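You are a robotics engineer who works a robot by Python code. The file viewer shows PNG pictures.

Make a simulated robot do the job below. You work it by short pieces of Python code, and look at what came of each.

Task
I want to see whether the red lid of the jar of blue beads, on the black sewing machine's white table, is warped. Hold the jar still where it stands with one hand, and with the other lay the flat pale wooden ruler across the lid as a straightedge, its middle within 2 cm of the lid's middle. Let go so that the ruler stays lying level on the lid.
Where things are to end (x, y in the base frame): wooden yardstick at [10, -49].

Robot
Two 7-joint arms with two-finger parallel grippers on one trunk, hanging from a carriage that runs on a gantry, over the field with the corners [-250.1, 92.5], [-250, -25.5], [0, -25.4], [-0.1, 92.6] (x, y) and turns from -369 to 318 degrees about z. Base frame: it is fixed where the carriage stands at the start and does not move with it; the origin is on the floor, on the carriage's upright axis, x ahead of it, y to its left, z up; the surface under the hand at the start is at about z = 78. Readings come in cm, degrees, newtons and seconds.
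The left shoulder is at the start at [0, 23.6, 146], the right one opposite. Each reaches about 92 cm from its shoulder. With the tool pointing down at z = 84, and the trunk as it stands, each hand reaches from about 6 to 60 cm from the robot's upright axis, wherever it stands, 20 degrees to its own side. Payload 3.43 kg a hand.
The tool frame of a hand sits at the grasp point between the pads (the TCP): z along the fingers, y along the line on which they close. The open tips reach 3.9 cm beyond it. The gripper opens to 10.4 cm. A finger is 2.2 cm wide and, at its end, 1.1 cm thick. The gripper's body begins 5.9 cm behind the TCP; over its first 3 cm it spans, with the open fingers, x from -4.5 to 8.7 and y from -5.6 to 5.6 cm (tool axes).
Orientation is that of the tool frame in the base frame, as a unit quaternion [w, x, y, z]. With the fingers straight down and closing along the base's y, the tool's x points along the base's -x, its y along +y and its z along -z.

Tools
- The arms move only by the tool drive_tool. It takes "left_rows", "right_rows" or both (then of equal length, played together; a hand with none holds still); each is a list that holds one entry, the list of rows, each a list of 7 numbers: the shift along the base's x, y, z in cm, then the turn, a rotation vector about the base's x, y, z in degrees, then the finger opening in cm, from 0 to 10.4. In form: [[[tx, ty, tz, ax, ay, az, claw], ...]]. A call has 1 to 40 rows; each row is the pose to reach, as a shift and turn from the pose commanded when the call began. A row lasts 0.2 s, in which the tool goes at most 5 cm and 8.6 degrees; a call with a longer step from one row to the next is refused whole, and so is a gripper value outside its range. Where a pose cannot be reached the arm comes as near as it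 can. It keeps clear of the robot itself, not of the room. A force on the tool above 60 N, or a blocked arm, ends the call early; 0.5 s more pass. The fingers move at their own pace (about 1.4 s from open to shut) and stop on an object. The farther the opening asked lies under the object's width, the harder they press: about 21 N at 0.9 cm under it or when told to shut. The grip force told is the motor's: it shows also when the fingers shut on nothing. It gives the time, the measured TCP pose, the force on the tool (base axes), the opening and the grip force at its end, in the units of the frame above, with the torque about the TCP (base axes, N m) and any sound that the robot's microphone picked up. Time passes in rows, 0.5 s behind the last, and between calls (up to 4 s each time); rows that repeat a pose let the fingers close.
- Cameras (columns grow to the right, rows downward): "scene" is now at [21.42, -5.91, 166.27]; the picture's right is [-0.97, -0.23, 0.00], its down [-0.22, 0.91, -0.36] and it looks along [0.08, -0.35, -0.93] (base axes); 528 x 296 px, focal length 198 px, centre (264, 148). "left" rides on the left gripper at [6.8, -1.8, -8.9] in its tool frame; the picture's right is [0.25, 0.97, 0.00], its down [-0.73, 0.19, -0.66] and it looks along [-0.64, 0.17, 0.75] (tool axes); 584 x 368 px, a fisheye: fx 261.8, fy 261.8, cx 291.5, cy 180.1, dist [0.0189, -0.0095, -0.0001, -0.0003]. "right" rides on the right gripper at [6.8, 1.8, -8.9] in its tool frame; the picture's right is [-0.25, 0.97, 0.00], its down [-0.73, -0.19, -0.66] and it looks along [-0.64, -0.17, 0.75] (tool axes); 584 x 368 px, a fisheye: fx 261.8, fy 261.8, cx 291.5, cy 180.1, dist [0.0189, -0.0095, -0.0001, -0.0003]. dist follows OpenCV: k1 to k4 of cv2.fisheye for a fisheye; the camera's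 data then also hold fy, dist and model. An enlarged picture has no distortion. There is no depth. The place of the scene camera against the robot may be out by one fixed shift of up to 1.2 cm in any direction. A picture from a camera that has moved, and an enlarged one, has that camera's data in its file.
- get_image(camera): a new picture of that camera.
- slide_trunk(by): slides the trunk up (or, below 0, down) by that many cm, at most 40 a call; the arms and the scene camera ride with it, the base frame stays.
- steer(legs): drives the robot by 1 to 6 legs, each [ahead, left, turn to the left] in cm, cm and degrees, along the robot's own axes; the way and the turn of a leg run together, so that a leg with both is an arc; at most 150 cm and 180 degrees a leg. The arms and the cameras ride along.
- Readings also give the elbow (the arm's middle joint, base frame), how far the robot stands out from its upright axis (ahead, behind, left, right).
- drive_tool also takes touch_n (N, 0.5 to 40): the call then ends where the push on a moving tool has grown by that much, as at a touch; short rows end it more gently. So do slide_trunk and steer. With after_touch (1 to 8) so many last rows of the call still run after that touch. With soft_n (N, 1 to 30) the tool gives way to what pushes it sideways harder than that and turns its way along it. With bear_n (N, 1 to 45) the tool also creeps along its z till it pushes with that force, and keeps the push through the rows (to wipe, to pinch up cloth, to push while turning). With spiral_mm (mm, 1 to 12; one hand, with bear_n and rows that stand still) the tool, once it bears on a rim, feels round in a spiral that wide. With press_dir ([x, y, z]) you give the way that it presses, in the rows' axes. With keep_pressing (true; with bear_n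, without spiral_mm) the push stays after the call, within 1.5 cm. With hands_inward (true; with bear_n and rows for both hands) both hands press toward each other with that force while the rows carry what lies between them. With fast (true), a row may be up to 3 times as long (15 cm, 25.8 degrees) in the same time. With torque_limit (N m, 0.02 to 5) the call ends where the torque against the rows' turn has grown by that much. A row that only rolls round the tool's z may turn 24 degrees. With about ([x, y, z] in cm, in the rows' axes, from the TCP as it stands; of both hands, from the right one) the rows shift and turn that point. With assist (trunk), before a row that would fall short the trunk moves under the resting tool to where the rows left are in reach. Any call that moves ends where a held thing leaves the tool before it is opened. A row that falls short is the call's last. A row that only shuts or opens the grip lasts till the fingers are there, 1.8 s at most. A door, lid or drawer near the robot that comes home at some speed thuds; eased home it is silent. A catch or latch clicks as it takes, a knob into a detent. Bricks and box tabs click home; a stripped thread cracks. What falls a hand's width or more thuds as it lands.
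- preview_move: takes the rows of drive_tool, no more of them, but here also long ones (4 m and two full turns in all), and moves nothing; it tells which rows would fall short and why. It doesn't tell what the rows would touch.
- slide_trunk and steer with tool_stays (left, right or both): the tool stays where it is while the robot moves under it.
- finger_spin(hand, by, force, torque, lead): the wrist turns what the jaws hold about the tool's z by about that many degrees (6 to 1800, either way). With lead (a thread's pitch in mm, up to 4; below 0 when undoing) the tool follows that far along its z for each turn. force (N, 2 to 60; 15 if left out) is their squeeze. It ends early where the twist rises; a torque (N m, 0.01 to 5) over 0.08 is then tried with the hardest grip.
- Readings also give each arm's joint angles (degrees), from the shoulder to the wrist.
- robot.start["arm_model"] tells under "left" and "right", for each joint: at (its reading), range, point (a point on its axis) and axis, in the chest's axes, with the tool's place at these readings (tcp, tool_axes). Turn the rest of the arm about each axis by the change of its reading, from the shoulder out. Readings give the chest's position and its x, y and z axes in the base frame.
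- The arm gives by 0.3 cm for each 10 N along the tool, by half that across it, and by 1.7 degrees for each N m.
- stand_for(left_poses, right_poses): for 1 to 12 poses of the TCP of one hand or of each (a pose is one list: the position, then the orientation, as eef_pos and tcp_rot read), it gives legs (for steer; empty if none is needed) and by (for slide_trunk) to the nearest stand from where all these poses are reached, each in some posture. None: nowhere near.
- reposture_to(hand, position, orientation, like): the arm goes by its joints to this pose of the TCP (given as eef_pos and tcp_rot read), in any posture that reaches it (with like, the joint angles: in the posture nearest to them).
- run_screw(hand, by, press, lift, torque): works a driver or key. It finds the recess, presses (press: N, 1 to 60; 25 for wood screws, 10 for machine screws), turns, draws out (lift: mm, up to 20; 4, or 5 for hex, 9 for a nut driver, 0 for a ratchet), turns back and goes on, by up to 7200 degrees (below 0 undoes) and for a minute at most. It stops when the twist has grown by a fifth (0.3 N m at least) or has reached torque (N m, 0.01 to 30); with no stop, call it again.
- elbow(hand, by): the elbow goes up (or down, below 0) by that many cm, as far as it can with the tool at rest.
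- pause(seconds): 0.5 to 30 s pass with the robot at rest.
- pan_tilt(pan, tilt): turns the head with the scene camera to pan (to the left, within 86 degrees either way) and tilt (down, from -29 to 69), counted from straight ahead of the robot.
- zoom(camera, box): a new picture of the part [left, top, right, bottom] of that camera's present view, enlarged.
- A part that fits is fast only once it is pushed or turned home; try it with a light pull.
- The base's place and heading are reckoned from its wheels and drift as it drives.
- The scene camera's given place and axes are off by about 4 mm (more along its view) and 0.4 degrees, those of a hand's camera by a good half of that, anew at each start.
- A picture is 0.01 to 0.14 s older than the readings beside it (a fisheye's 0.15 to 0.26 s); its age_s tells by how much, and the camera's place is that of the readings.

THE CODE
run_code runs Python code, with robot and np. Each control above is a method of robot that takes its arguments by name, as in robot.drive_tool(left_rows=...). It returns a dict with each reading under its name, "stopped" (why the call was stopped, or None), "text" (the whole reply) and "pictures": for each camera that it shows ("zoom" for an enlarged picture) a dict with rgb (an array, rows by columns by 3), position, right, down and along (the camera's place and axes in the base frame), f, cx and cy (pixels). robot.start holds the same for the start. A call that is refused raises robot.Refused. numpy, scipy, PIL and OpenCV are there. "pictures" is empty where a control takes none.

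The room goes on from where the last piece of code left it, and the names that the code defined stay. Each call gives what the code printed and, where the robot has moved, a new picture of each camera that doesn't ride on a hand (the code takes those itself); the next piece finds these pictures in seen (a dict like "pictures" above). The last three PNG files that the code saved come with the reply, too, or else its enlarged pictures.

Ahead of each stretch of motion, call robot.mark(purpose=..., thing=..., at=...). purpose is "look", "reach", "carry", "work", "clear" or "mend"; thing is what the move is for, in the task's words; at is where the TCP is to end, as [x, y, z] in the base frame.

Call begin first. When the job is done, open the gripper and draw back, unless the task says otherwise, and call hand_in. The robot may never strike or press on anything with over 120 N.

Request:
begin()

```text
The code runs in /workdir/runs/start0.
time_s: 0.0
left_eef_pos: [47.26, -4.62, 110.14]
left_tcp_rot: [0.0, 0.0, 1.0, -0.001]
left_force: [0.4, -0.4, -0.1]
left_torque: [-0.02, 0.02, -0.03]
left_width: 10.4
left_grasp_force: 0.0
left_joint angles: [-30.7, 26.9, 5.5, 81.2, 118.1, 150.2, 148.8]
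left_elbow: [16.5, 13.85, 120.06]
right_eef_pos: [13.01, -62.8, 103.0]
right_tcp_rot: [-0.001, 0.0, 1.0, 0.0]
right_force: [0.4, 0.1, -0.1]
right_torque: [-0.01, -0.01, -0.02]
right_width: 10.4
right_grasp_force: 0.1
right_joint angles: [71.6, -24.3, 50.6, 78.7, 131.2, 132.7, 59.6]
right_elbow: [1.07, -27.12, 118.46]
trunk travel left (down, up): [-47.3, 16.7]
robot x, y, heading: [-0.21, 0.36, -0.2]
stands out: [53.5, 9.7, 33.3, 69.3]
chest position: [0.08, -0.07, 146.02]
chest axes: [[1.0, 0.0, 0.0], [0.0, 1.0, 0.0], [0.0, 0.0, 1.0]]
head pan, tilt: [-76.5, 68.8]
at 0 s; pictures: scene
```

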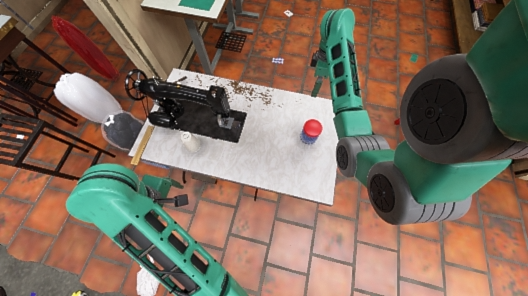

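```python
from PIL import Image
print(robot.start.keys())
print(robot.start['arm_model'])
p=robot.start['pictures']['scene']
print({k:v for k,v in p.items() if k!='rgb'})
def save(p,name): Image.fromarray(np.asarray(p['rgb']).astype(np.uint8)).save(name)
z1=robot.zoom(camera='scene',box=[110,50,360,215])['pictures']['zoom']
z2=robot.zoom(camera='scene',box=[110,110,190,175])['pictures']['zoom']
z3=robot.zoom(camera='scene',box=[275,105,355,160])['pictures']['zoom']
for z in (z1,z2,z3): print({k:(v if k!='rgb' else v.shape) for k,v in z.items()})
save(z1,'z1.png');save(z2,'z2.png');save(z3,'z3.png')
```

```text
dict_keys(['stopped', 'text', 'time_s', 'left_eef_pos', 'left_tcp_rot', 'left_force', 'left_torque', 'left_width', 'left_grasp_force', 'left_joint angles', 'left_elbow', 'right_eef_pos', 'right_tcp_rot', 'right_force', 'right_torque', 'right_width', 'right_grasp_force', 'right_joint angles', 'right_elbow', 'trunk travel left (down, up)', 'robot x, y, heading', 'stands out', 'chest position', 'chest axes', 'head pan, tilt', 'pictures', 'arm_model'])
{'left': {'at': [-30.74, 26.93, 5.45, 81.24, 118.08, 150.19, 148.82], 'range': [[-107.0, 107.0], [-66.0, 124.0], [-26.0, 95.0], [2.0, 147.0], [-164.0, 164.0], [-164.0, 164.0], [-172.0, 172.0]], 'point': [[0.0, 23.59, 10.28], [0.0, 23.59, 0.0], [6.29, 19.85, -14.42], [16.46, 13.8, -26.06], [27.24, 7.39, -24.67], [47.41, -4.6, -14.41], [47.41, -4.61, -21.41]], 'axis': [[0.0, 0.0, 1.0], [-0.5111, -0.8595, 0.0], [-0.5111, -0.8595, 0.0], [-0.5111, -0.8595, 0.0], [-0.7875, 0.4683, -0.4007], [-0.4486, 0.7411, 0.4995], [0.0003, 0.001, 1.0]], 'slides': [False, False, False, False, False, False, False], 'tcp': [47.4, -4.62, -35.86], 'tool_axes': [[-1.0, -0.0006, 0.0003], [-0.0006, 1.0, -0.001], [-0.0003, -0.001, -1.0]]}, 'right':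 {'at': [71.62, -24.32, 50.61, 78.66, 131.23, 132.65, 59.62], 'range': [[-107.0, 107.0], [-66.0, 124.0], [-26.0, 95.0], [2.0, 147.0], [-164.0, 164.0], [-164.0, 164.0], [-172.0, 172.0]], 'point': [[0.0, -23.59, 10.28], [0.0, -23.59, 0.0], [-2.1, -17.27, -14.73], [1.22, -27.26, -27.57], [5.2, -39.23, -28.09], [13.0, -62.71, -21.48], [13.0, -62.71, -28.48]], 'axis': [[0.0, 0.0, -1.0], [-0.949, -0.3154, 0.0], [-0.949, -0.3154, 0.0], [-0.949, -0.3154, 0.0], [0.3047, -0.9169, 0.2579], [0.747, -0.438, -0.5002], [-0.0001, 0.0, -1.0]], 'slides': [False, False, False, False, False, False, False], 'tcp': [13.0, -62.71, -42.93], 'tool_axes': [[-1.0, 0.0, 0.0001], [0.0, 1.0, 0.0], [-0.0001, 0.0, -1.0]]}}
{'position': array([ 21.42,  -5.91, 166.27]), 'right': array([-0.9723, -0.2338,  0.    ]), 'down': array([-0.2179,  0.9062, -0.3624]), 'along': array([ 0.0847, -0.3523, -0.932 ]), 'f': 198.5, 'cx': 264.0, 'cy': 148.0, 'age_s': 0.042}
{'position': array([ 21.42,  -5.91, 166.27]), 'right': array([-0.9723, -0.2338,  0.    ]), 'down': array([-0.2179,  0.9062, -0.3624]), 'along': array([ 0.0847, -0.3523, -0.932 ]), 'f': 356.0, 'cx': 316.0, 'cy': 175.8, 'age_s': 0.042, 'rgb': (296, 528, 3)}
{'position': array([ 21.42,  -5.91, 166.27]), 'right': array([-0.9723, -0.2338,  0.    ]), 'down': array([-0.2179,  0.9062, -0.3624]), 'along': array([ 0.0847, -0.3523, -0.932 ]), 'f': 903.8, 'cx': 783.1, 'cy': 173.0, 'age_s': 0.042, 'rgb': (296, 528, 3)}
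{'position': array([ 21.42,  -5.91, 166.27]), 'right': array([-0.9723, -0.2338,  0.    ]), 'down': array([-0.2179,  0.9062, -0.3624]), 'along': array([ 0.0847, -0.3523, -0.932 ]), 'f': 1068.1, 'cx': -10.5, 'cy': 231.4, 'age_s': 0.042, 'rgb': (296, 528, 3)}
at 0 s; pictures: z1.png, z2.png, z3.png
```

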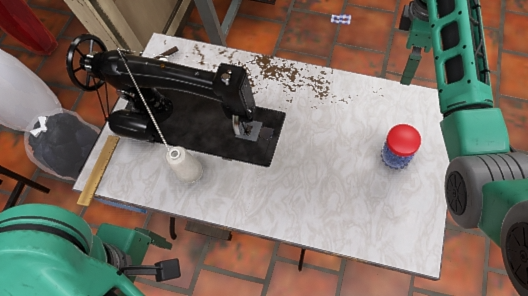

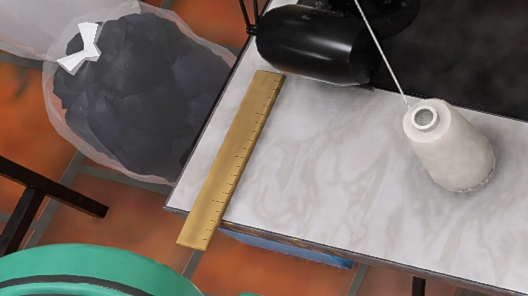

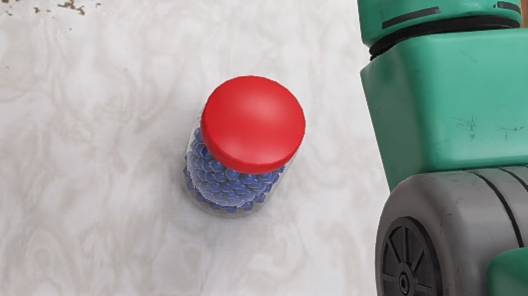

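```python
L=robot.get_image(camera='left')['pictures']['left']; R=robot.get_image(camera='right')['pictures']['right']
for z in (L,R): print({k:(v if k!='rgb' else v.shape) for k,v in z.items()})
save(L,'L.png');save(R,'R.png')
import cv2
def ray(p,u,v):
    if 'dist' in p and p.get('model') is not None and np.any(p['dist']):
        K=np.array([[p['f'],0,p['cx']],[0,p.get('fy',p['f']),p['cy']],[0,0,1.]])
        x,y=cv2.fisheye.undistortPoints(np.array([[[u,v]]],float),K,np.array(p['dist'],float))[0,0]
    else:
        x=(u-p['cx'])/p['f']; y=(v-p['cy'])/p['f']
    d=np.array(p['along'])+x*np.array(p['right'])+y*np.array(p['down'])
    return np.array(p['position'],float),d/np.linalg.norm(d)
def hit(p,u,v,z):
    o,d=ray(p,u,v); return o+d*(z-o[2])/d[2]
for uv in [(257,70),(286,74),(176,243),(206,250),(165,208)]: print(uv,hit(z2,*uv,78))
print(hit(z3,230,178,78), [hit(z3,253,120,z) for z in (88,90,92,94)])
for uv in [(154,33),(73,189),(439,277)]: print(uv,hit(z1,*uv,78))
```

```text
{'position': array([ 40.6 ,  -6.38, 119.06]), 'right': array([-0.2544,  0.9671, -0.0017]), 'down': array([0.7292, 0.193 , 0.6565]), 'along': array([ 0.6352,  0.1657, -0.7543]), 'f': 261.8, 'cx': 291.5, 'cy': 180.1, 'fy': 261.8, 'dist': array([ 0.0189, -0.0095, -0.0001, -0.0003]), 'model': 'fisheye', 'age_s': 0.18, 'rgb': (368, 584, 3)}
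{'position': array([  6.25, -60.99, 111.91]), 'right': array([ 2.540e-01,  9.672e-01, -9.000e-04]), 'down': array([ 0.7288, -0.1908,  0.6577]), 'along': array([ 0.6359, -0.1678, -0.7533]), 'f': 261.8, 'cx': 291.5, 'cy': 180.1, 'fy': 261.8, 'dist': array([ 0.0189, -0.0095, -0.0001, -0.0003]), 'model': 'fisheye', 'age_s': 0.17, 'rgb': (368, 584, 3)}
(257, 70) [ 88.36393171 -37.57096814  78.        ]
(286, 74) [ 85.06198548 -37.85942667  78.        ]
(176, 243) [ 87.70388105 -17.40875288  78.        ]
(206, 250) [ 84.39730626 -17.44325326  78.        ]
(165, 208) [ 90.57866051 -20.58818632  78.        ]
[  9.5073101  -49.39870686  78.        ] [array([  9.8274812, -50.0684924,  88.       ]), array([ 10.1236999 , -48.94012923,  90.        ]), array([ 10.4199186 , -47.81176607,  92.        ]), array([ 10.7161373 , -46.68340291,  94.        ])]
(154, 33) [ 90.38083348 -74.29295194  78.        ]
(73, 189) [ 90.53726222 -20.76528319  78.        ]
(439, 277) [ -5.28884954 -20.87502873  78.        ]
at 0 s; pictures: L.png, R.png
```

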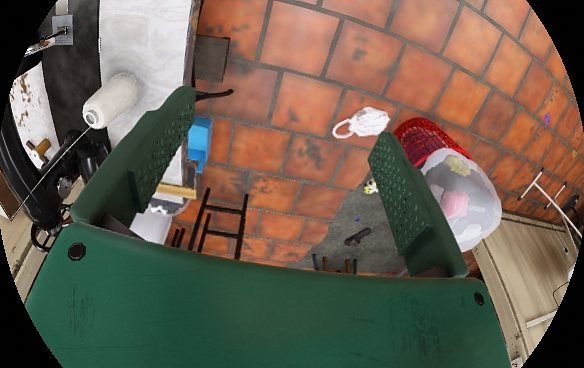

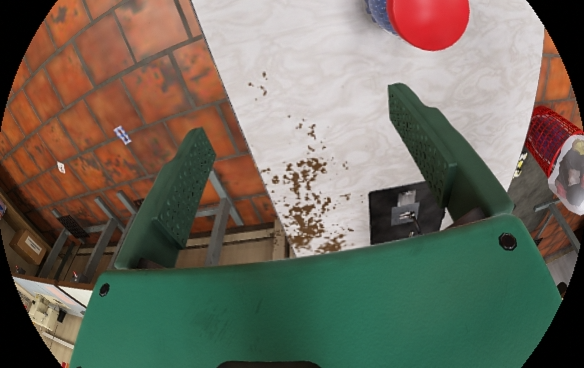

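```python
zl=robot.zoom(camera='left',box=[135,160,225,220])['pictures']['zoom']
zr=robot.zoom(camera='right',box=[345,0,490,80])['pictures']['zoom']
z4=robot.zoom(camera='scene',box=[120,122,170,170])['pictures']['zoom']
for z in (zl,zr,z4): print({k:(v if k!='rgb' else v.shape) for k,v in z.items()})
def save2(p,name,s=2): 
    im=Image.fromarray(np.asarray(p['rgb']).astype(np.uint8)); im.resize((im.width*s,im.height*s),Image.LANCZOS).save(name)
save2(zl,'z1.png');save2(zr,'z2.png');save2(z4,'z3.png')
```

```text
{'position': array([ 40.6 ,  -6.38, 119.06]), 'right': array([-0.2544,  0.9671, -0.0017]), 'down': array([0.7292, 0.193 , 0.6565]), 'along': array([ 0.6352,  0.1657, -0.7543]), 'f': 1380.6, 'cx': 941.7, 'cy': 231.8, 'age_s': 0.18, 'rgb': (584, 584, 3)}
{'position': array([  6.25, -60.99, 111.91]), 'right': array([ 2.540e-01,  9.672e-01, -9.000e-04]), 'down': array([ 0.7288, -0.1908,  0.6577]), 'along': array([ 0.6359, -0.1678, -0.7533]), 'f': 599.3, 'cx': -130.5, 'cy': 737.7, 'age_s': 0.17, 'rgb': (584, 584, 3)}
{'position': array([ 21.42,  -5.91, 166.27]), 'right': array([-0.9723, -0.2338,  0.    ]), 'down': array([-0.2179,  0.9062, -0.3624]), 'along': array([ 0.0847, -0.3523, -0.932 ]), 'f': 1223.9, 'cx': 997.8, 'cy': 160.3, 'age_s': 0.042, 'rgb': (296, 528, 3)}
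at 0 s; pictures: z1.png, z2.png, z3.png
```

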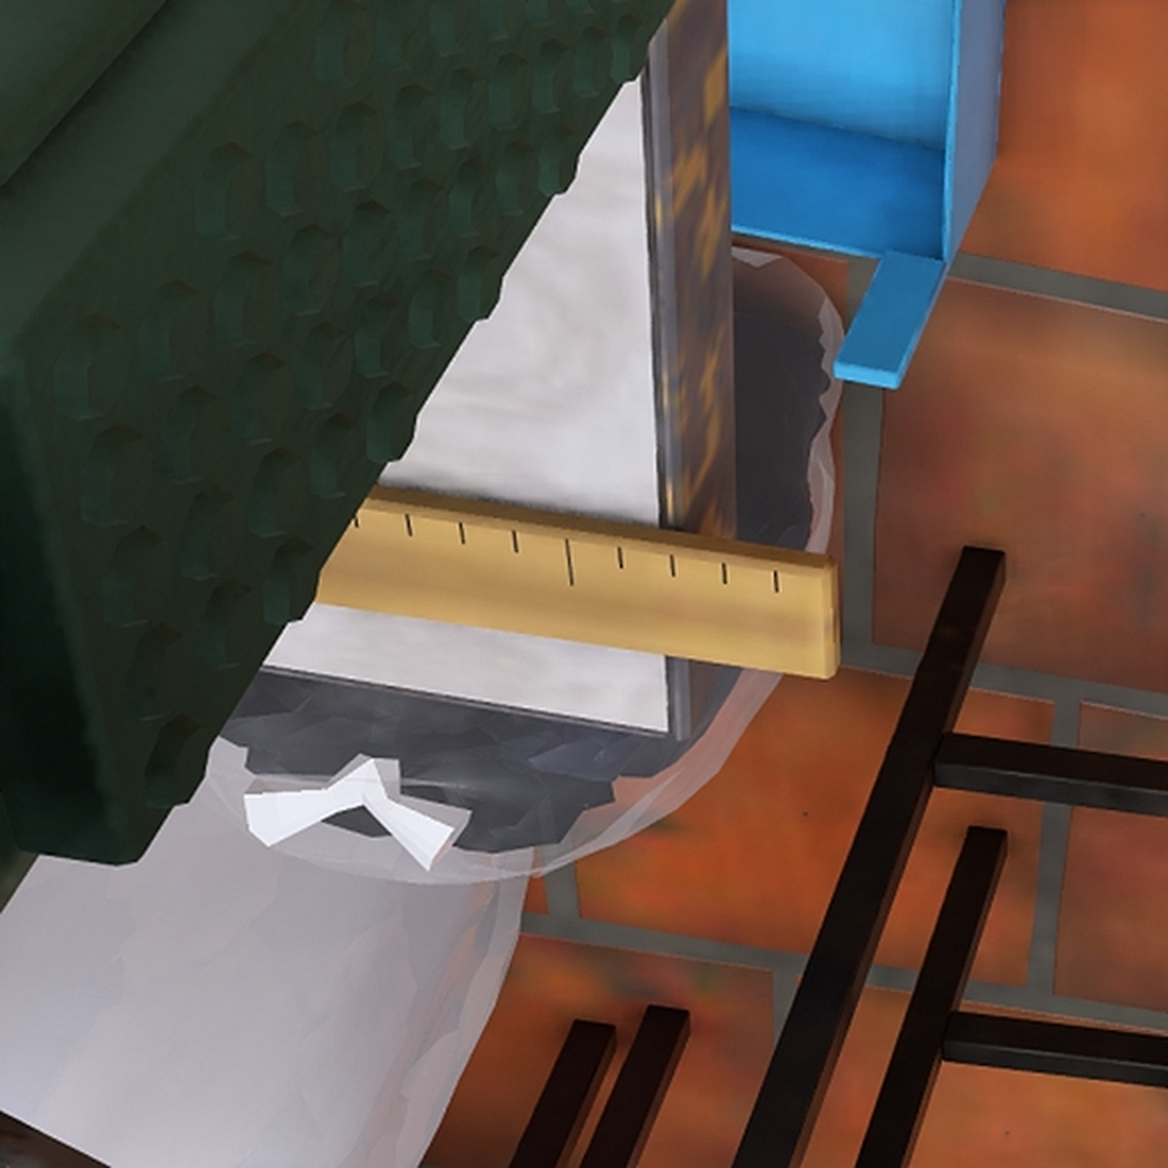

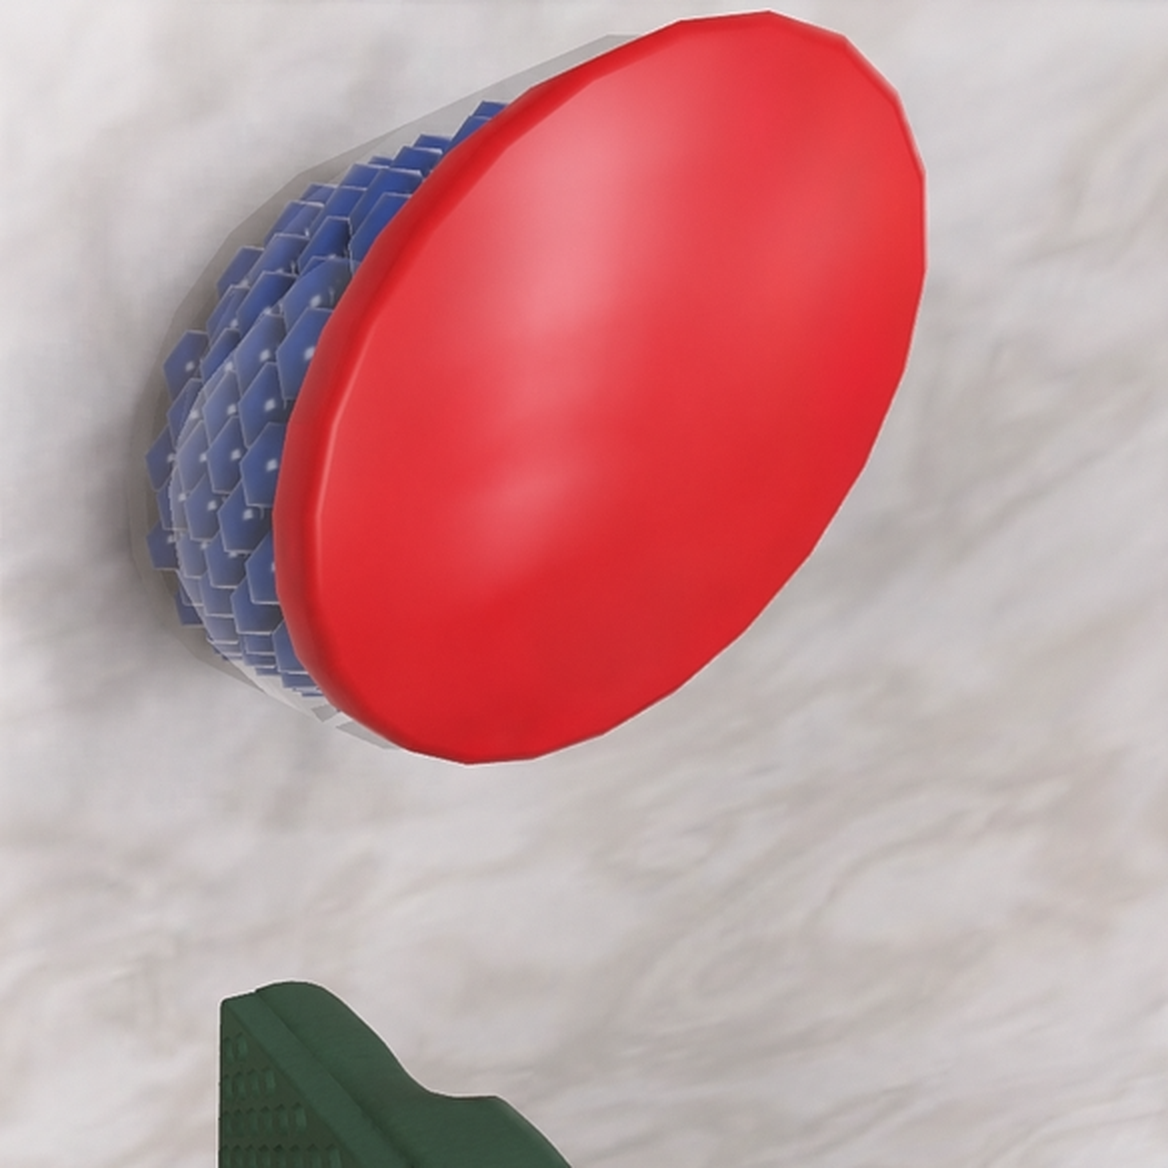

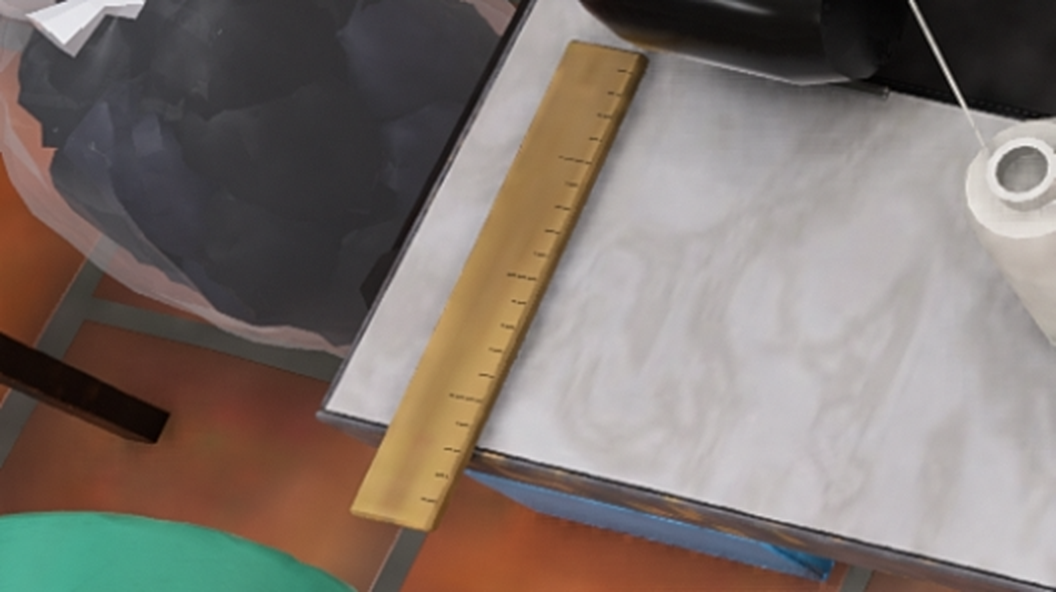

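```python
def tri(*obs):
    A=np.zeros((3,3));b=np.zeros(3);rs=[]
    for p,u,v in obs:
        o,d=ray(p,u,v);M=np.eye(3)-np.outer(d,d);A+=M;b+=M@o;rs.append((o,M))
    x=np.linalg.solve(A,b);return x.round(2),[round(float(np.linalg.norm(M@(x-o))),2) for o,M in rs]
def proj(p,X):
    X=np.atleast_2d(X)-np.array(p['position']);c=np.stack([X@p['right'],X@p['down'],X@p['along']],1)
    if 'dist' in p:
        K=np.array([[p['f'],0,p['cx']],[0,p.get('fy',p['f']),p['cy']],[0,0,1.]])
        return cv2.fisheye.projectPoints(c[None],np.zeros(3),np.zeros(3),K,np.array(p['dist'],float))[0][0]
    return np.stack([p['cx']+p['f']*c[:,0]/c[:,2],p['cy']+p['f']*c[:,1]/c[:,2]],1)
print('far-x corner',tri((zl,830/2,678/2),(z4,352/2,512/2)))
print('near-x corner',tri((zl,830/2,568/2),(z4,429/2,525/2)))
print('table corner',tri((zl,668/2,731/2),(z4,327/2,409/2)))
print('5 tick',tri((zl,572/2,585/2),(z4,449/2,396/2)))
for z in (78,78.5,79):
    print(z,[hit(z4,u/2,v/2,z).round(2) for u,v in [(571,41),(643,54),(352,512),(429,525)]])
    print(z,[hit(zl,u/2,v/2,z).round(2) for u,v in [(830,678),(830,568),(372,503),(318,604)]])
# lid
from scipy.optimize import least_squares
def redc(p):
    a=np.asarray(p['rgb']).astype(int);m=((a[...,0]-a[...,1]>70)&(a[...,0]-a[...,2]>55)).astype(np.uint8)
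    cs,_=cv2.findContours(m,cv2.RETR_EXTERNAL,cv2.CHAIN_APPROX_NONE);return max(cs,key=cv2.contourArea)[:,0,:].astype(float)
c3=redc(z3);cr=redc(zr)
th=np.linspace(0,2*np.pi,120,endpoint=False)
def sil(p,x,y,z,r,h):
    P=np.concatenate([np.stack([x+r*np.cos(th),y+r*np.sin(th),np.full_like(th,zz)],1) for zz in (z,z-h)])
    return cv2.convexHull(proj(p,P).astype(np.float32))
def res(q,obs):
    out=[]
    for p,c,w in obs:
        H=sil(p,*q); out+= [w*(cv2.pointPolygonTest(H,(float(u),float(v)),True)-0.5) for u,v in c[::max(1,len(c)//100)]]
    return np.array(out)
s=least_squares(res,[10,-49,90,3.9,1.2],args=([(z3,c3,1),(zr,cr,.5)],),diff_step=1e-3);print(s.x,np.std(s.fun))
```

```text
far-x corner (array([ 89.14, -17.78,  75.9 ]), [0.18, 0.18])
near-x corner (array([ 86.77, -18.12,  74.86]), [0.16, 0.16])
table corner (array([ 92.38, -21.47,  75.47]), [0.19, 0.19])
5 tick (array([ 87.25, -22.98,  76.35]), [0.28, 0.28])
78 [array([ 88.37, -37.6 ,  78.  ]), array([ 85.28, -37.74,  78.  ]), array([ 87.65, -17.35,  78.  ]), array([ 84.6 , -17.56,  78.  ])]
78 [array([ 86.7 , -17.38,  78.  ]), array([ 83.41, -17.42,  78.  ]), array([ 83.91, -26.3 ,  78.  ]), array([ 87.17, -27.64,  78.  ])]
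78.5 [array([ 87.99, -37.42,  78.5 ]), array([ 84.92, -37.56,  78.5 ]), array([ 87.27, -17.28,  78.5 ]), array([ 84.25, -17.49,  78.5 ])]
78.5 [array([ 86.14, -17.25,  78.5 ]), array([ 82.88, -17.28,  78.5 ]), array([ 83.39, -26.06,  78.5 ]), array([ 86.6 , -27.38,  78.5 ])]
79 [array([ 87.61, -37.24,  79.  ]), array([ 84.56, -37.38,  79.  ]), array([ 86.9 , -17.22,  79.  ]), array([ 83.89, -17.43,  79.  ])]
79 [array([ 85.57, -17.11,  79.  ]), array([ 82.36, -17.15,  79.  ]), array([ 82.86, -25.81,  79.  ]), array([ 86.03, -27.12,  79.  ])]
[  9.67072671 -49.25861799  89.24079247   4.08414526   1.1369939 ] 2.38994710080145
at 0 s; pictures: none, as the robot has not moved
```

```python
from scipy.spatial.transform import Rotation as Rot, Slerp
for z in (78,78.5,79):
    print(z,np.linalg.norm(hit(zl,776/2,592/2,z)-hit(zl,357/2,527/2,z)))
AM=robot.start['arm_model']
def fk(side,q,chest,head):
    m=AM[side];Rm=np.eye(3);t=np.zeros(3);pts=[]
    for i in range(7):
        a=np.array(m['axis'][i]);a=a/np.linalg.norm(a);p=np.array(m['point'][i])
        pts.append(Rm@p+t)
        Ri=Rot.from_rotvec(a*np.radians(q[i]-m['at'][i])).as_matrix()
        t=t+Rm@(p-Ri@p);Rm=Rm@Ri
    H=Rot.from_euler('z',head,degrees=True).as_matrix()
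    T=np.array(m['tool_axes']).T
    return H@(Rm@np.array(m['tcp'])+t)+chest,H@Rm@T,np.array(pts)@H.T+chest
def ik(side,P,Rt,q0,chest,head):
    lo,hi=np.array(AM[side]['range']).T
    def f(q):
        p,Rr,_=fk(side,q,chest,head)
        return np.concatenate([p-P,np.degrees(Rot.from_matrix(Rr@Rt.T).as_rotvec())*.5,0.004*(q-q0)])
    s=least_squares(f,np.clip(q0,lo+.1,hi-.1),bounds=(lo,hi));return s.x,np.linalg.norm(s.fun[:6])
def RL(az):
    a=np.radians(az);z=np.array([np.cos(a),np.sin(a),0]);y=np.array([0,0,-1.]);return np.stack([np.cross(y,z),y,z],1)
def RR(az,tilt):
    a=np.radians(az);t=np.radians(tilt);z=np.array([np.cos(a)*np.cos(t),np.sin(a)*np.cos(t),-np.sin(t)]);y=np.array([-np.sin(a),np.cos(a),0]);return np.stack([np.cross(y,z),y,z],1)
def quat(Rm): x,y,z,w=Rot.from_matrix(Rm).as_quat();return [w,x,y,z]
def q2R(q): return Rot.from_quat([q[1],q[2],q[3],q[0]]).as_matrix()
def u(az): return np.array([np.cos(np.radians(az)),np.sin(np.radians(az)),0])
J=np.array([9.7,-49.3,0])
def track(side,q,keys,head,n=8):
    for (P0,R0,c0),(P1,R1,c1) in zip(keys[:-1],keys[1:]):
        sl=Slerp([0,1],Rot.from_matrix([R0,R1]));em=0;mx=0
        for s in np.linspace(0,1,n+1)[1:]:
            c=c0+(c1-c0)*s;qn,e=ik(side,P0+(P1-P0)*s,sl(s).as_matrix(),q,c,head);em=max(em,e);mx=max(mx,np.abs(qn-q).max());q=qn
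        pts=fk(side,q,c1,head)[2]
        print(' ',side,P1.round(0),'q',q.round(0),'err %.2f step %.0f'%(em,mx),'elbow',pts[3].round(0),'wrist',pts[5].round(0))
    return q
S=robot.start
for head,y0,zc,azp,rd,azr in [(-70,-3,121,-55,-150,-45),(-65,0,120,-55,-160,-55)]:
    print(head,y0,zc)
    ch=np.array([0,y0,146.]);cl=np.array([0,y0,zc*1.])
    qs={}
    for side in ('left','right'):
        q=np.array(S[side+'_joint angles'])
        for s in np.linspace(0,1,8): q,e=ik(side,np.array(S[side+'_eef_pos']),q2R(S[side+'_tcp_rot']),q,np.array([0,y0*s,146]),head*s)
        print(side,q.round(0),round(e,2));qs[side]=q
    G=np.array([85.5,-18.7,78.3])-2.5*u(azp);pre=G-8*u(azp)+[0,0,1]
    azl=azp+rd+90;PL=J+[0,0,89.6]-8.7*u(rd)-2.5*u(azl)
    track('left',qs['left'],[(np.array(S['left_eef_pos']),q2R(S['left_tcp_rot']),ch),(pre+[0,0,146-zc],RL(azp),ch),(pre,RL(azp),cl),(G,RL(azp),cl),(G+[-5,5,18],RL(azp-5),cl),(PL+[0,0,4],RL(azl),cl),(PL,RL(azl),cl),(PL-8*u(azl),RL(azl),cl)],head)
    Rr=RR(azr,35);GR=J+[0,0,84]-1.8*Rr[:,2];prer=GR-9*u(azr)+[0,0,4]
    track('right',qs['right'],[(np.array(S['right_eef_pos']),q2R(S['right_tcp_rot']),ch),(prer,Rr,ch),(prer,Rr,cl),(GR,Rr,cl)],head)
print(robot.stand_for(left_poses=[list(G)+quat(RL(azp)),list(PL)+quat(RL(azl))],right_poses=[list(GR)+quat(Rr)])['text'])
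```

```text
78 8.170405985657402
78.5 8.07091248851106
79 7.971418991364721
-70 -3 121
left [ 49. -44.  40. 120. 110. 159. 131.] 0.0
right [-14.  35.  21.  36. 143. 112.  87.] 0.0
  left [ 79. -10. 104.] q [ 68.  24. -13. 111. 164. 127. 172.] err 30.95 step 37 elbow [ 35.   5. 116.] wrist [ 69.   4. 132.]
  left [ 79. -10.  79.] q [ 68.  24. -13. 111. 164. 127. 172.] err 30.95 step 0 elbow [35.  5. 91.] wrist [ 69.   4. 107.]
  left [ 84. -17.  78.] q [ 62.  30. -13. 101. 164. 121. 172.] err 32.82 step 1 elbow [39.  3. 93.] wrist [ 73.  -2. 107.]
  left [ 79. -12.  96.] q [ 69.  33. -13. 118. 164. 142. 172.] err 31.84 step 3 elbow [40.  5. 94.] wrist [ 68.   4. 119.]
  left [ 18. -43.  94.] q [ -1.  14. -13. 142. 164. 142. 172.] err 26.79 step 12 elbow [25. -3. 89.] wrist [ 33. -27. 117.]
  left [ 18. -43.  90.] q [ -2.  12. -13. 140. 164. 139. 172.] err 28.06 step 0 elbow [24. -1. 89.] wrist [ 33. -28. 115.]
  left [ 22. -35.  90.] q [  7.   2.  -9. 147. 164. 145. 172.] err 27.86 step 2 elbow [23.  3. 88.] wrist [ 35. -21. 115.]
  right [  2. -42.  89.] q [-22. -23. -13. 113. 164.  32. 172.] err 4.94 step 39 elbow [-31.  -2. 116.] wrist [ -7. -29. 104.]
  right [  2. -42.  89.] q [-18. -29.  -6. 147. 164.  68. 156.] err 4.26 step 7 elbow [-31.   0.  92.] wrist [ -8. -28. 102.]
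  right [  9. -48.  85.] q [-20. -10. -13. 133. 164.  65. 158.] err 1.80 step 4 elbow [-26.  -7.  89.] wrist [ -2. -35.  98.]
-65 0 120
left [ 36. -39.  42. 114. 108. 162. 137.] 0.0
right [ -8.  37.  20.  34. 144. 111.  87.] 0.0
  left [ 79. -10. 105.] q [ 59.  26. -13. 109. 164. 125. 172.] err 31.33 step 38 elbow [ 36.   8. 117.] wrist [ 69.   5. 133.]
  left [ 79. -10.  79.] q [ 59.  26. -13. 109. 164. 125. 172.] err 31.33 step 0 elbow [36.  8. 91.] wrist [ 69.   5. 107.]
  left [ 84. -17.  78.] q [ 53.  33. -13.  99. 164. 119. 172.] err 33.41 step 1 elbow [39.  6. 92.] wrist [ 73.  -1. 107.]
  left [ 79. -12.  96.] q [ 59.  36. -13. 115. 164. 140. 172.] err 32.41 step 3 elbow [41.  8. 93.] wrist [ 68.   5. 119.]
  left [ 19. -44.  94.] q [ -9.  25. -13. 129. 164. 141. 172.] err 25.92 step 11 elbow [25. -3. 90.] wrist [ 33. -29. 117.]
  left [ 19. -44.  90.] q [-10.  22. -13. 127. 164. 138. 172.] err 27.13 step 0 elbow [25. -2. 90.] wrist [ 32. -30. 114.]
  left [ 24. -38.  90.] q [ -2.  15. -13. 136. 164. 144. 172.] err 26.93 step 1 elbow [25.  2. 88.] wrist [ 36. -24. 114.]
  right [  4. -41.  89.] q [-14. -21. -13. 114. 164.  36. 172.] err 5.36 step 31 elbow [-29.  -1. 116.] wrist [ -6. -29. 105.]
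  right [  4. -41.  89.] q [-18. -29.  -5. 147. 154.  68. 170.] err 4.36 step 7 elbow [-31.   0.  90.] wrist [ -6. -26. 101.]
  right [  9. -48.  85.] q [-15. -13.  -6. 129. 157.  65. 168.] err 0.00 step 2 elbow [-25.  -6.  88.] wrist [ -1. -34.  97.]
legs: [[0.0, 0.0, -60.0]]
by: -40.0
at 0 s; pictures: scene
```

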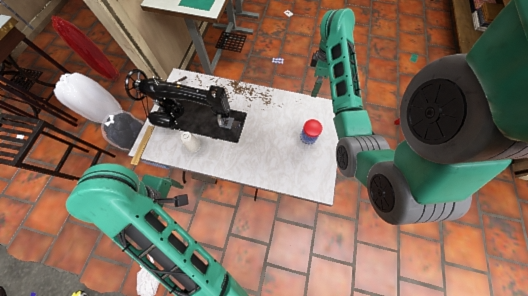

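```python
za=robot.zoom(camera='scene',box=[60,155,200,235])['pictures']['zoom']
zb=robot.zoom(camera='scene',box=[280,0,400,110])['pictures']['zoom']
zc_=robot.zoom(camera='left',box=[20,20,200,200])['pictures']['zoom']
save2(za,'z1.png');save2(zb,'z2.png');save2(zc_,'z3.png')
print('cone top',tri((z2,424,117),(L,91,118)))
```

```text
cone top (array([ 62.07, -32.77,  89.03]), [0.46, 0.46])
at 0 s; pictures: z1.png, z2.png, z3.png
```

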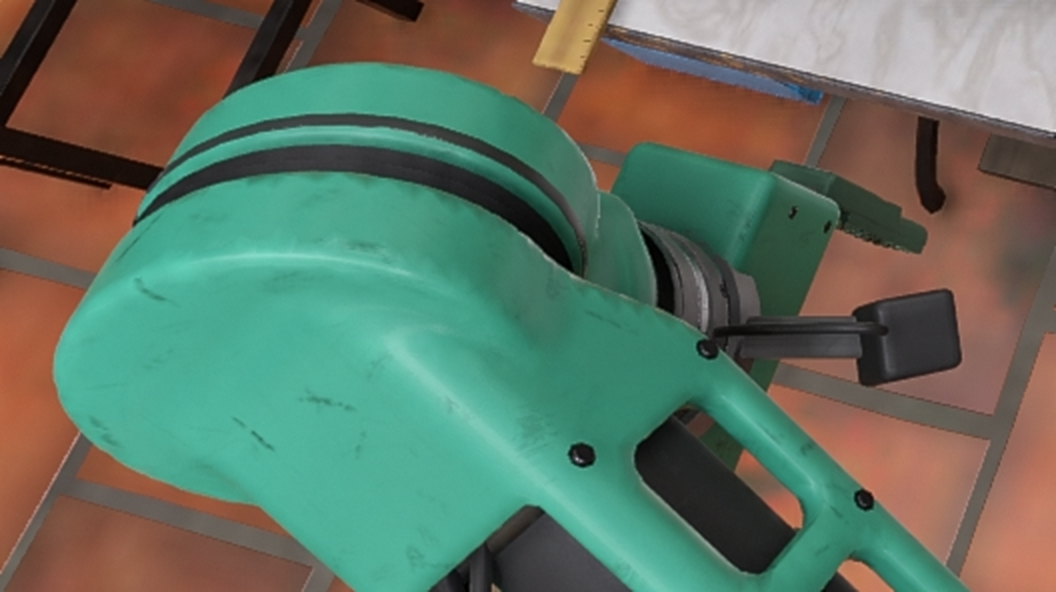

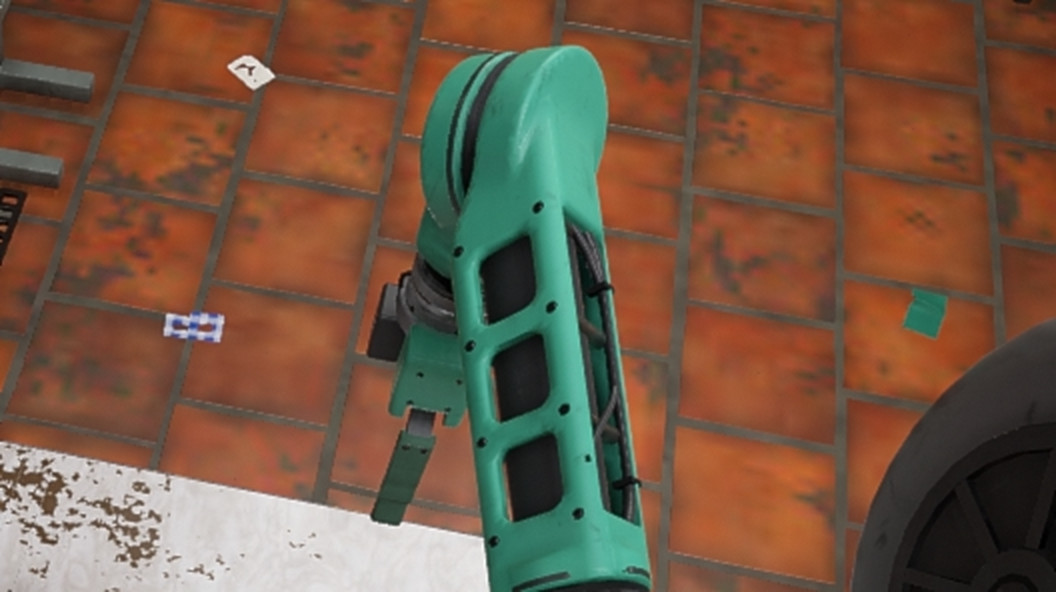

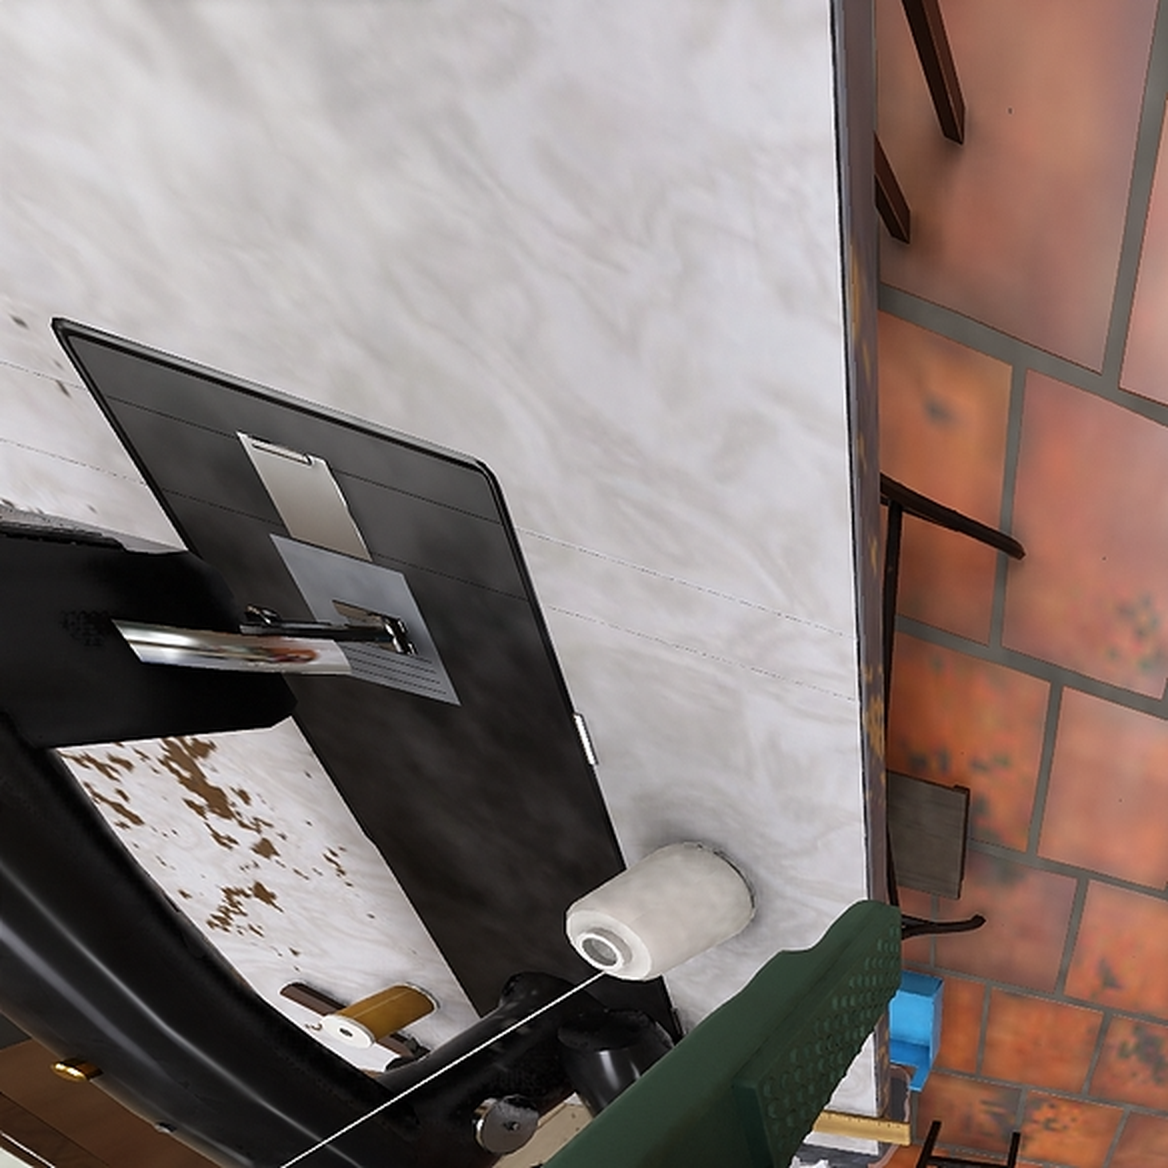

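```python
rng=np.random.default_rng(0)
def ikm(side,P,Rt,q0,chest,head):
    lo,hi=np.array(AM[side]['range']).T;mid=(lo+hi)/2;hw=(hi-lo)/2
    def f(q):
        p,Rr,_=fk(side,q,chest,head)
        return np.concatenate([p-P,np.degrees(Rot.from_matrix(Rr@Rt.T).as_rotvec())*.5,0.1*((q-mid)/hw)**3])
    s=least_squares(f,np.clip(q0,lo+.1,hi-.1),bounds=(lo,hi),max_nfev=60);return s.x,np.linalg.norm(s.fun[:6])
head,y0,zc=-65,-2,120;cl=np.array([0,y0,zc*1.]);ch=np.array([0,y0,146.])
for azp in (-50,-60):
  G=np.array([85.5,-18.7,78.6])-2.5*u(azp)
  for nm,Rt in (('inner',RL(azp)),('outer',RL(azp)@np.diag([-1,-1,1]))):
    for q0 in ([50,30,10,30,120,-60,100],[50,30,10,30,120,-60,-80]):
        q,e=ikm('left',G,Rt,np.array(q0,float),cl,head)
        if e<.1: print(azp,nm,q.round(0),fk('left',q,cl,head)[2][3].round(0))
for rd in (-135,-150,-165):
    azl=-55+rd+90;PL=J+[0,0,89.6]-8.7*u(rd)-2.5*u(azl)
    for nm,Rt in (('inner',RL(azl)),('outer',RL(azl)@np.diag([-1,-1,1]))):
      for q0 in ([0,0,10,100,120,-60,100],[0,0,10,100,120,-60,-80]):
        q,e=ikm('left',PL,Rt,np.array(q0,float),cl,head)
        if e<.1: print('place',rd,nm,q.round(0),fk('left',q,cl,head)[2][[3,5]].round(0).tolist())
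for azr in (-50,-60,-70,-80):
    for tilt in (35,40):
        Rr=RR(azr,tilt);GR=J+[0,0,84]-2.0*Rr[:,2];prer=GR-7*u(azr)+[0,0,4]
        for P in (prer,GR):
            q,e=ikm('right',P,Rr,np.array([0,-20,10,110,150,70,150.]),cl,head);print('R',azr,tilt,q.round(0),round(e,2),fk('right',q,cl,head)[2][[3,5]].round(0).tolist())
```

```text
-50 inner [ 55.  14.  10.  53. 118. -49.  -7.] [35.  6. 91.]
-50 inner [ 55.  14.  10.  53. 118. -49.  -7.] [35.  6. 91.]
-50 outer [ 55.   5.  36.  30. 124. -51. 166.] [36.  5. 94.]
-60 inner [ 59.  22.   8.  44. 119. -65.  -3.] [39.  6. 93.]
-60 inner [ 59.  22.   8.  44. 119. -65.  -3.] [39.  6. 93.]
-60 outer [ 59.  17.  29.  23. 123. -66. 172.] [40.  6. 96.]
place -135 inner [-28. -31.  11. 115.  55. -10.  41.] [[22.0, 18.0, 90.0], [20.0, -20.0, 90.0]]
place -135 inner [-28. -31.  11. 115.  55. -10.  41.] [[22.0, 18.0, 90.0], [20.0, -20.0, 90.0]]
place -135 outer [-28. -59.  60.  86. 117.  -9. 157.] [[22.0, 18.0, 96.0], [20.0, -20.0, 90.0]]
place -135 outer [ -28.  -28.    5.  119.   52.  -11. -136.] [[22.0, 18.0, 89.0], [20.0, -20.0, 90.0]]
place -150 inner [-14. -23.  12. 109.  91. -42.  23.] [[20.0, 14.0, 89.0], [27.0, -23.0, 90.0]]
place -150 inner [-14. -23.  12. 109.  91. -42.  23.] [[20.0, 14.0, 89.0], [27.0, -23.0, 90.0]]
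place -150 outer [ -14.  -20.    6.  112.   90.  -42. -156.] [[20.0, 14.0, 88.0], [27.0, -23.0, 90.0]]
place -165 inner [ -7. -12.  13.  97. 104. -69.  28.] [[22.0, 7.0, 88.0], [34.0, -29.0, 90.0]]
place -165 inner [ -7. -12.  13.  97. 104. -69.  28.] [[22.0, 7.0, 88.0], [34.0, -29.0, 90.0]]
place -165 outer [  -7.   -9.    7.  100.  104.  -69. -151.] [[22.0, 7.0, 88.0], [33.0, -29.0, 90.0]]
R -50 35 [-15. -45.  21. 133. 163.  64. 162.] 0.0 [[-30.0, -1.0, 92.0], [-7.0, -29.0, 101.0]]
R -50 35 [-15. -28.  15. 121. 163.  63. 163.] 0.0 [[-26.0, -6.0, 89.0], [-3.0, -35.0, 97.0]]
R -50 40 [-15. -42.  24. 132. 159.  75. 159.] 0.0 [[-29.0, -2.0, 91.0], [-6.0, -30.0, 103.0]]
R -50 40 [-15. -25.  16. 121. 160.  72. 160.] 0.0 [[-25.0, -7.0, 89.0], [-2.0, -36.0, 99.0]]
R -60 35 [-21. -25.  -6. 147. 147.  76. 172.] 2.1 [[-30.0, -4.0, 90.0], [-4.0, -28.0, 103.0]]
R -60 35 [-18. -11. -13. 136. 151.  70. 172.] 1.77 [[-26.0, -7.0, 88.0], [-1.0, -34.0, 98.0]]
R -60 40 [-24. -21.  -7. 147. 141.  84. 172.] 0.69 [[-29.0, -5.0, 89.0], [-3.0, -28.0, 104.0]]
R -60 40 [-20.  -9. -12. 135. 147.  78. 172.] 0.54 [[-25.0, -9.0, 88.0], [0.0, -34.0, 99.0]]
R -70 35 [-29. -12. -10. 147. 127.  98. 172.] 5.34 [[-26.0, -8.0, 88.0], [0.0, -28.0, 106.0]]
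R -70 35 [-19.  -6. -13. 136. 141.  83. 172.] 5.34 [[-24.0, -9.0, 87.0], [1.0, -35.0, 101.0]]
R -70 40 [-29. -10. -12. 147. 124. 103. 172.] 3.61 [[-26.0, -9.0, 88.0], [1.0, -28.0, 106.0]]
R -70 40 [-21.  -4. -13. 135. 136.  90. 172.] 3.84 [[-23.0, -11.0, 87.0], [2.0, -35.0, 102.0]]
R -80 35 [-38.  -1. -13. 143. 101. 120. 172.] 6.74 [[-22.0, -12.0, 87.0], [6.0, -26.0, 108.0]]
R -80 35 [-25.   2. -13. 134. 121. 103. 172.] 8.0 [[-21.0, -13.0, 87.0], [5.0, -34.0, 104.0]]
R -80 40 [-37.  -1. -13. 142. 103. 121. 172.] 5.04 [[-22.0, -12.0, 87.0], [6.0, -27.0, 108.0]]
R -80 40 [-25.   3. -13. 132. 120. 107. 172.] 6.33 [[-20.0, -13.0, 87.0], [6.0, -35.0, 104.0]]
at 0 s; pictures: none, as the robot has not moved
```

```python
print('brown thing',tri((zc_,968/2,788/2),(za,982/2,172/2)))
def show(r,keys=('stopped','left_eef_pos','left_tcp_rot','left_force','left_width','left_grasp_force','left_joint angles','left_elbow','right_eef_pos','right_tcp_rot','right_force','right_width','right_grasp_force','right_joint angles','right_elbow','robot x, y, heading','chest position')):
    print(r['text'])
robot.mark(purpose='reach',thing='wooden ruler',at=[84,-16.5,78.7])
r=robot.steer(legs=[[0,0,-60]],tool_stays='both');show(r)
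```

```text
brown thing (array([ 43.04, -10.39, 111.63]), [2.71, 2.71])
time_s: 9.0
left_eef_pos: [47.32, -4.83, 110.21]
left_tcp_rot: [0.001, 0.002, 1.0, -0.001]
left_force: [0.2, -0.2, 0.7]
left_torque: [-0.02, 0.01, 0.01]
left_width: 10.4
left_grasp_force: 0.1
left_joint angles: [28.7, -34.6, 41.6, 111.2, 105.8, 164.0, 137.2]
left_elbow: [17.52, 13.42, 117.08]
right_eef_pos: [12.44, -62.78, 103.13]
right_tcp_rot: [-0.001, 0.005, 1.0, 0.001]
right_force: [-0.6, 0.4, -0.2]
right_torque: [0.02, -0.01, -0.02]
right_width: 10.4
right_grasp_force: 0.0
right_joint angles: [-3.3, 29.3, 23.7, 41.7, 141.0, 116.5, 84.5]
right_elbow: [-7.87, -30.85, 125.26]
trunk travel left (down, up): [-47.3, 16.7]
robot x, y, heading: [-0.1, 0.02, -60.4]
stands out: [67.1, 16.9, 43.9, 31.1]
chest position: [0.08, -0.07, 146.02]
chest axes: [[0.4936, -0.8697, 0.0001], [0.8697, 0.4936, 0.0], [0.0, 0.0, 1.0]]
head pan, tilt: [-76.5, 68.8]
at 9 s; pictures: scene
```

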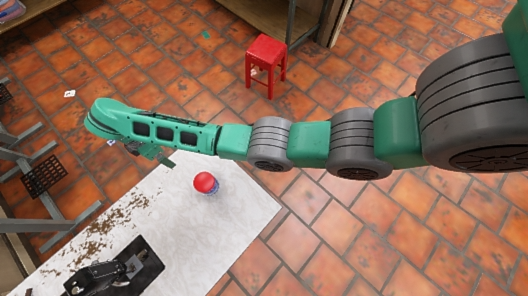

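```python
print('brown thing',tri((zc_,962/2,897/2),(za,982/2,172/2)),'hook',tri((zc_,980/2,920/2),(za,935/2,207/2)))
z5=robot.zoom(camera='scene',box=[165,160,250,208])['pictures']['zoom'];save2(z5,'z1.png')
c5=redc(z5)
for obs in ([(z3,c3,1),(z5,c5,1)],[(z3,c3,1),(z5,c5,1),(zr,cr,.5)]):
    s=least_squares(res,[10,-49,90,3.9,1.2],args=(obs,),diff_step=1e-3);print(s.x,np.std(s.fun))
head=-60.4;ch=np.array(r['chest position']);DZ=28;cl=ch-[0,0,DZ]
azp=-55;G=np.array([85.0,-18.6,78.6])-2.5*u(azp);pre=G-6*u(azp)+[0,0,1.0]
qL0=np.array(r['left_joint angles'])
qL1,e=ikm('left',pre+[0,0,DZ],RL(azp),np.array([55,14,20,45,120,-55,0.]),ch,head);print(qL1.round(0),e,pre)
for s_ in np.linspace(0,1,11):
    p_,R_,pts=fk('left',qL0+(qL1-qL0)*s_,ch,head);print(p_.round(0),R_[:,2].round(2),pts[5].round(0))
def rows_from(P0,R0,Ps,Rs,ws):
    return [[list(map(float,np.concatenate([P-P0,np.degrees(Rot.from_matrix(Rm@R0.T).as_rotvec()),[w]]))) for P,Rm,w in zip(Ps,Rs,ws)]]
def ease(n):
    t=np.linspace(0,1,n+1)[1:];return 0.35*t+0.65*(3*t**2-2*t**3)
def bez(pts,s):
    pts=[np.array(p,float) for p in pts]
    while len(pts)>1: pts=[a+(b-a)*s for a,b in zip(pts[:-1],pts[1:])]
    return pts[0]
def steps(rows):
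    a=np.vstack([np.zeros(7),rows[0]]);R_=Rot.from_rotvec(np.radians(a[:,3:6]))
    return np.linalg.norm(np.diff(a[:,:3],axis=0),axis=1).max().round(2),np.degrees((R_[1:]*R_[:-1].inv()).magnitude()).max().round(2),np.linalg.norm(np.diff(a[:,3:6],axis=0),axis=1).max().round(2)
n=28;ss=ease(n)
PL0=np.array(r['left_eef_pos']);RL0=q2R(r['left_tcp_rot']);PR0=np.array(r['right_eef_pos']);RR0=q2R(r['right_tcp_rot'])
F=[fk('left',qL0+(qL1-qL0)*s_,ch,head) for s_ in ss]
lrows=rows_from(PL0,RL0,[f[0] for f in F],[f[1] for f in F],10.4+(4-10.4)*ss)
azr=-65;Rr=RR(azr,25)@np.diag([-1,-1,1]);GR=J+[0,0,84]-1.8*Rr[:,2];prer=GR-6*u(azr)+[0,0,5]
sl=Slerp([0,1],Rot.from_matrix([RR0,Rr]))
Ps=[bez([PR0,[7,-52,103],prer+[-1,1,9],prer],s_) for s_ in ss]
rrows=rows_from(PR0,RR0,Ps,[sl(s_).as_matrix() for s_ in ss],[10.4]*n)
print(steps(lrows),steps(rrows),prer)
print(robot.preview_move(left_rows=lrows,right_rows=rrows)['text'])
q=np.array(r['right_joint angles'])
for i,(P,s_) in enumerate(zip(Ps,ss)):
    q,e=ik('right',P,sl(s_).as_matrix(),q,ch,head)
    if i%3==0: print(P.round(0),q.round(0),round(e,2))
q=track('right',q,[(prer,Rr,ch),(prer,Rr,cl),(GR,Rr,cl)],head)
```

```text
brown thing (array([ 88.07, -27.02,   3.18]), [0.61, 0.61]) hook (array([ 89.12, -21.59,   9.72]), [0.39, 0.39])
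[  9.96251433 -49.73266197  88.91052336   4.11208572   1.44792707] 1.2776826047136831
[  9.7764243  -49.37692053  89.38902245   4.12548649   0.9794716 ] 3.1240148977855773
[ 54.   6.  13.  64. 111. -57.   6.] 0.00011601590084651202 [ 80.12460029 -11.63720762  79.6       ]
[ 47.  -5. 110.] [ 0. -0. -1.] [ 47.  -5. 132.]
[ 54.   0. 108.] [ 0.2   0.23 -0.95] [ 50.  -5. 129.]
[ 61.   4. 109.] [ 0.41  0.39 -0.83] [ 52.  -4. 126.]
[ 68.   6. 110.] [ 0.61  0.46 -0.65] [ 55.  -4. 124.]
[ 74.   6. 112.] [ 0.78  0.44 -0.45] [ 57.  -3. 121.]
[ 79.   5. 113.] [ 0.91  0.32 -0.25] [ 59.  -2. 119.]
[ 83.   2. 114.] [ 0.99  0.13 -0.1 ] [ 61.  -1. 116.]
[ 85.  -2. 114.] [ 0.99 -0.12  0.01] [ 63.   1. 114.]
[ 85.  -6. 113.] [ 0.92 -0.38  0.06] [ 65.   2. 112.]
[ 83.  -9. 111.] [ 0.78 -0.62  0.05] [ 67.   4. 110.]
[ 80. -12. 108.] [ 0.57 -0.82 -0.  ] [ 68.   6. 108.]
(np.float64(3.01), np.float64(13.91), np.float64(347.23)) (np.float64(1.39), np.float64(5.98), np.float64(5.98)) [  6.47485043 -42.38364443  89.76071287]
left hand would fall short: row 17, 18, 19, 20, 21, 22, 23, 24, 25, 26, 27, 28 (row 17: joint 5, 7 at its end (1 is at the shoulder); short by 0.9 cm and 139.0 degrees; another posture of the arm reaches the last pose; with assist the robot looks for a place from which the rows are in reach)
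[ 12. -62. 103.] [ -4.  26.  26.  44. 139. 117.  83.] 0.0
[ 11. -60. 103.] [ -6.  16.  31.  52. 134. 118.  76.] 0.0
[ 10. -57. 103.] [ -9.   3.  36.  63. 129. 116.  70.] 0.0
[  8. -53. 102.] [-14. -10.  38.  74. 125. 109.  65.] 0.0
[  7. -49. 100.] [-19. -22.  37.  84. 122.  97.  63.] 0.0
[  7. -46.  98.] [-25. -31.  33.  90. 120.  82.  64.] 0.0
[  6. -44.  96.] [-28. -37.  29.  92. 115.  67.  67.] 0.0
[  6. -43.  94.] [-29. -38.  25.  91. 109.  52.  71.] 0.0
[  6. -42.  91.] [-28. -37.  21.  88. 102.  40.  76.] 0.0
[  6. -42.  90.] [-25. -35.  17.  86.  94.  32.  81.] 0.0
  right [  6. -42.  90.] q [-25. -61.  47. 118. 128.  57.  26.] err 0.00 step 9 elbow [-32.  -3.  94.] wrist [ -2. -25.  99.]
  right [  9. -48.  85.] q [-19. -49.  45. 104. 134.  49.  24.] err 0.00 step 2 elbow [-28.  -5.  91.] wrist [  1. -30.  94.]
at 9 s; pictures: scene, z1.png
```

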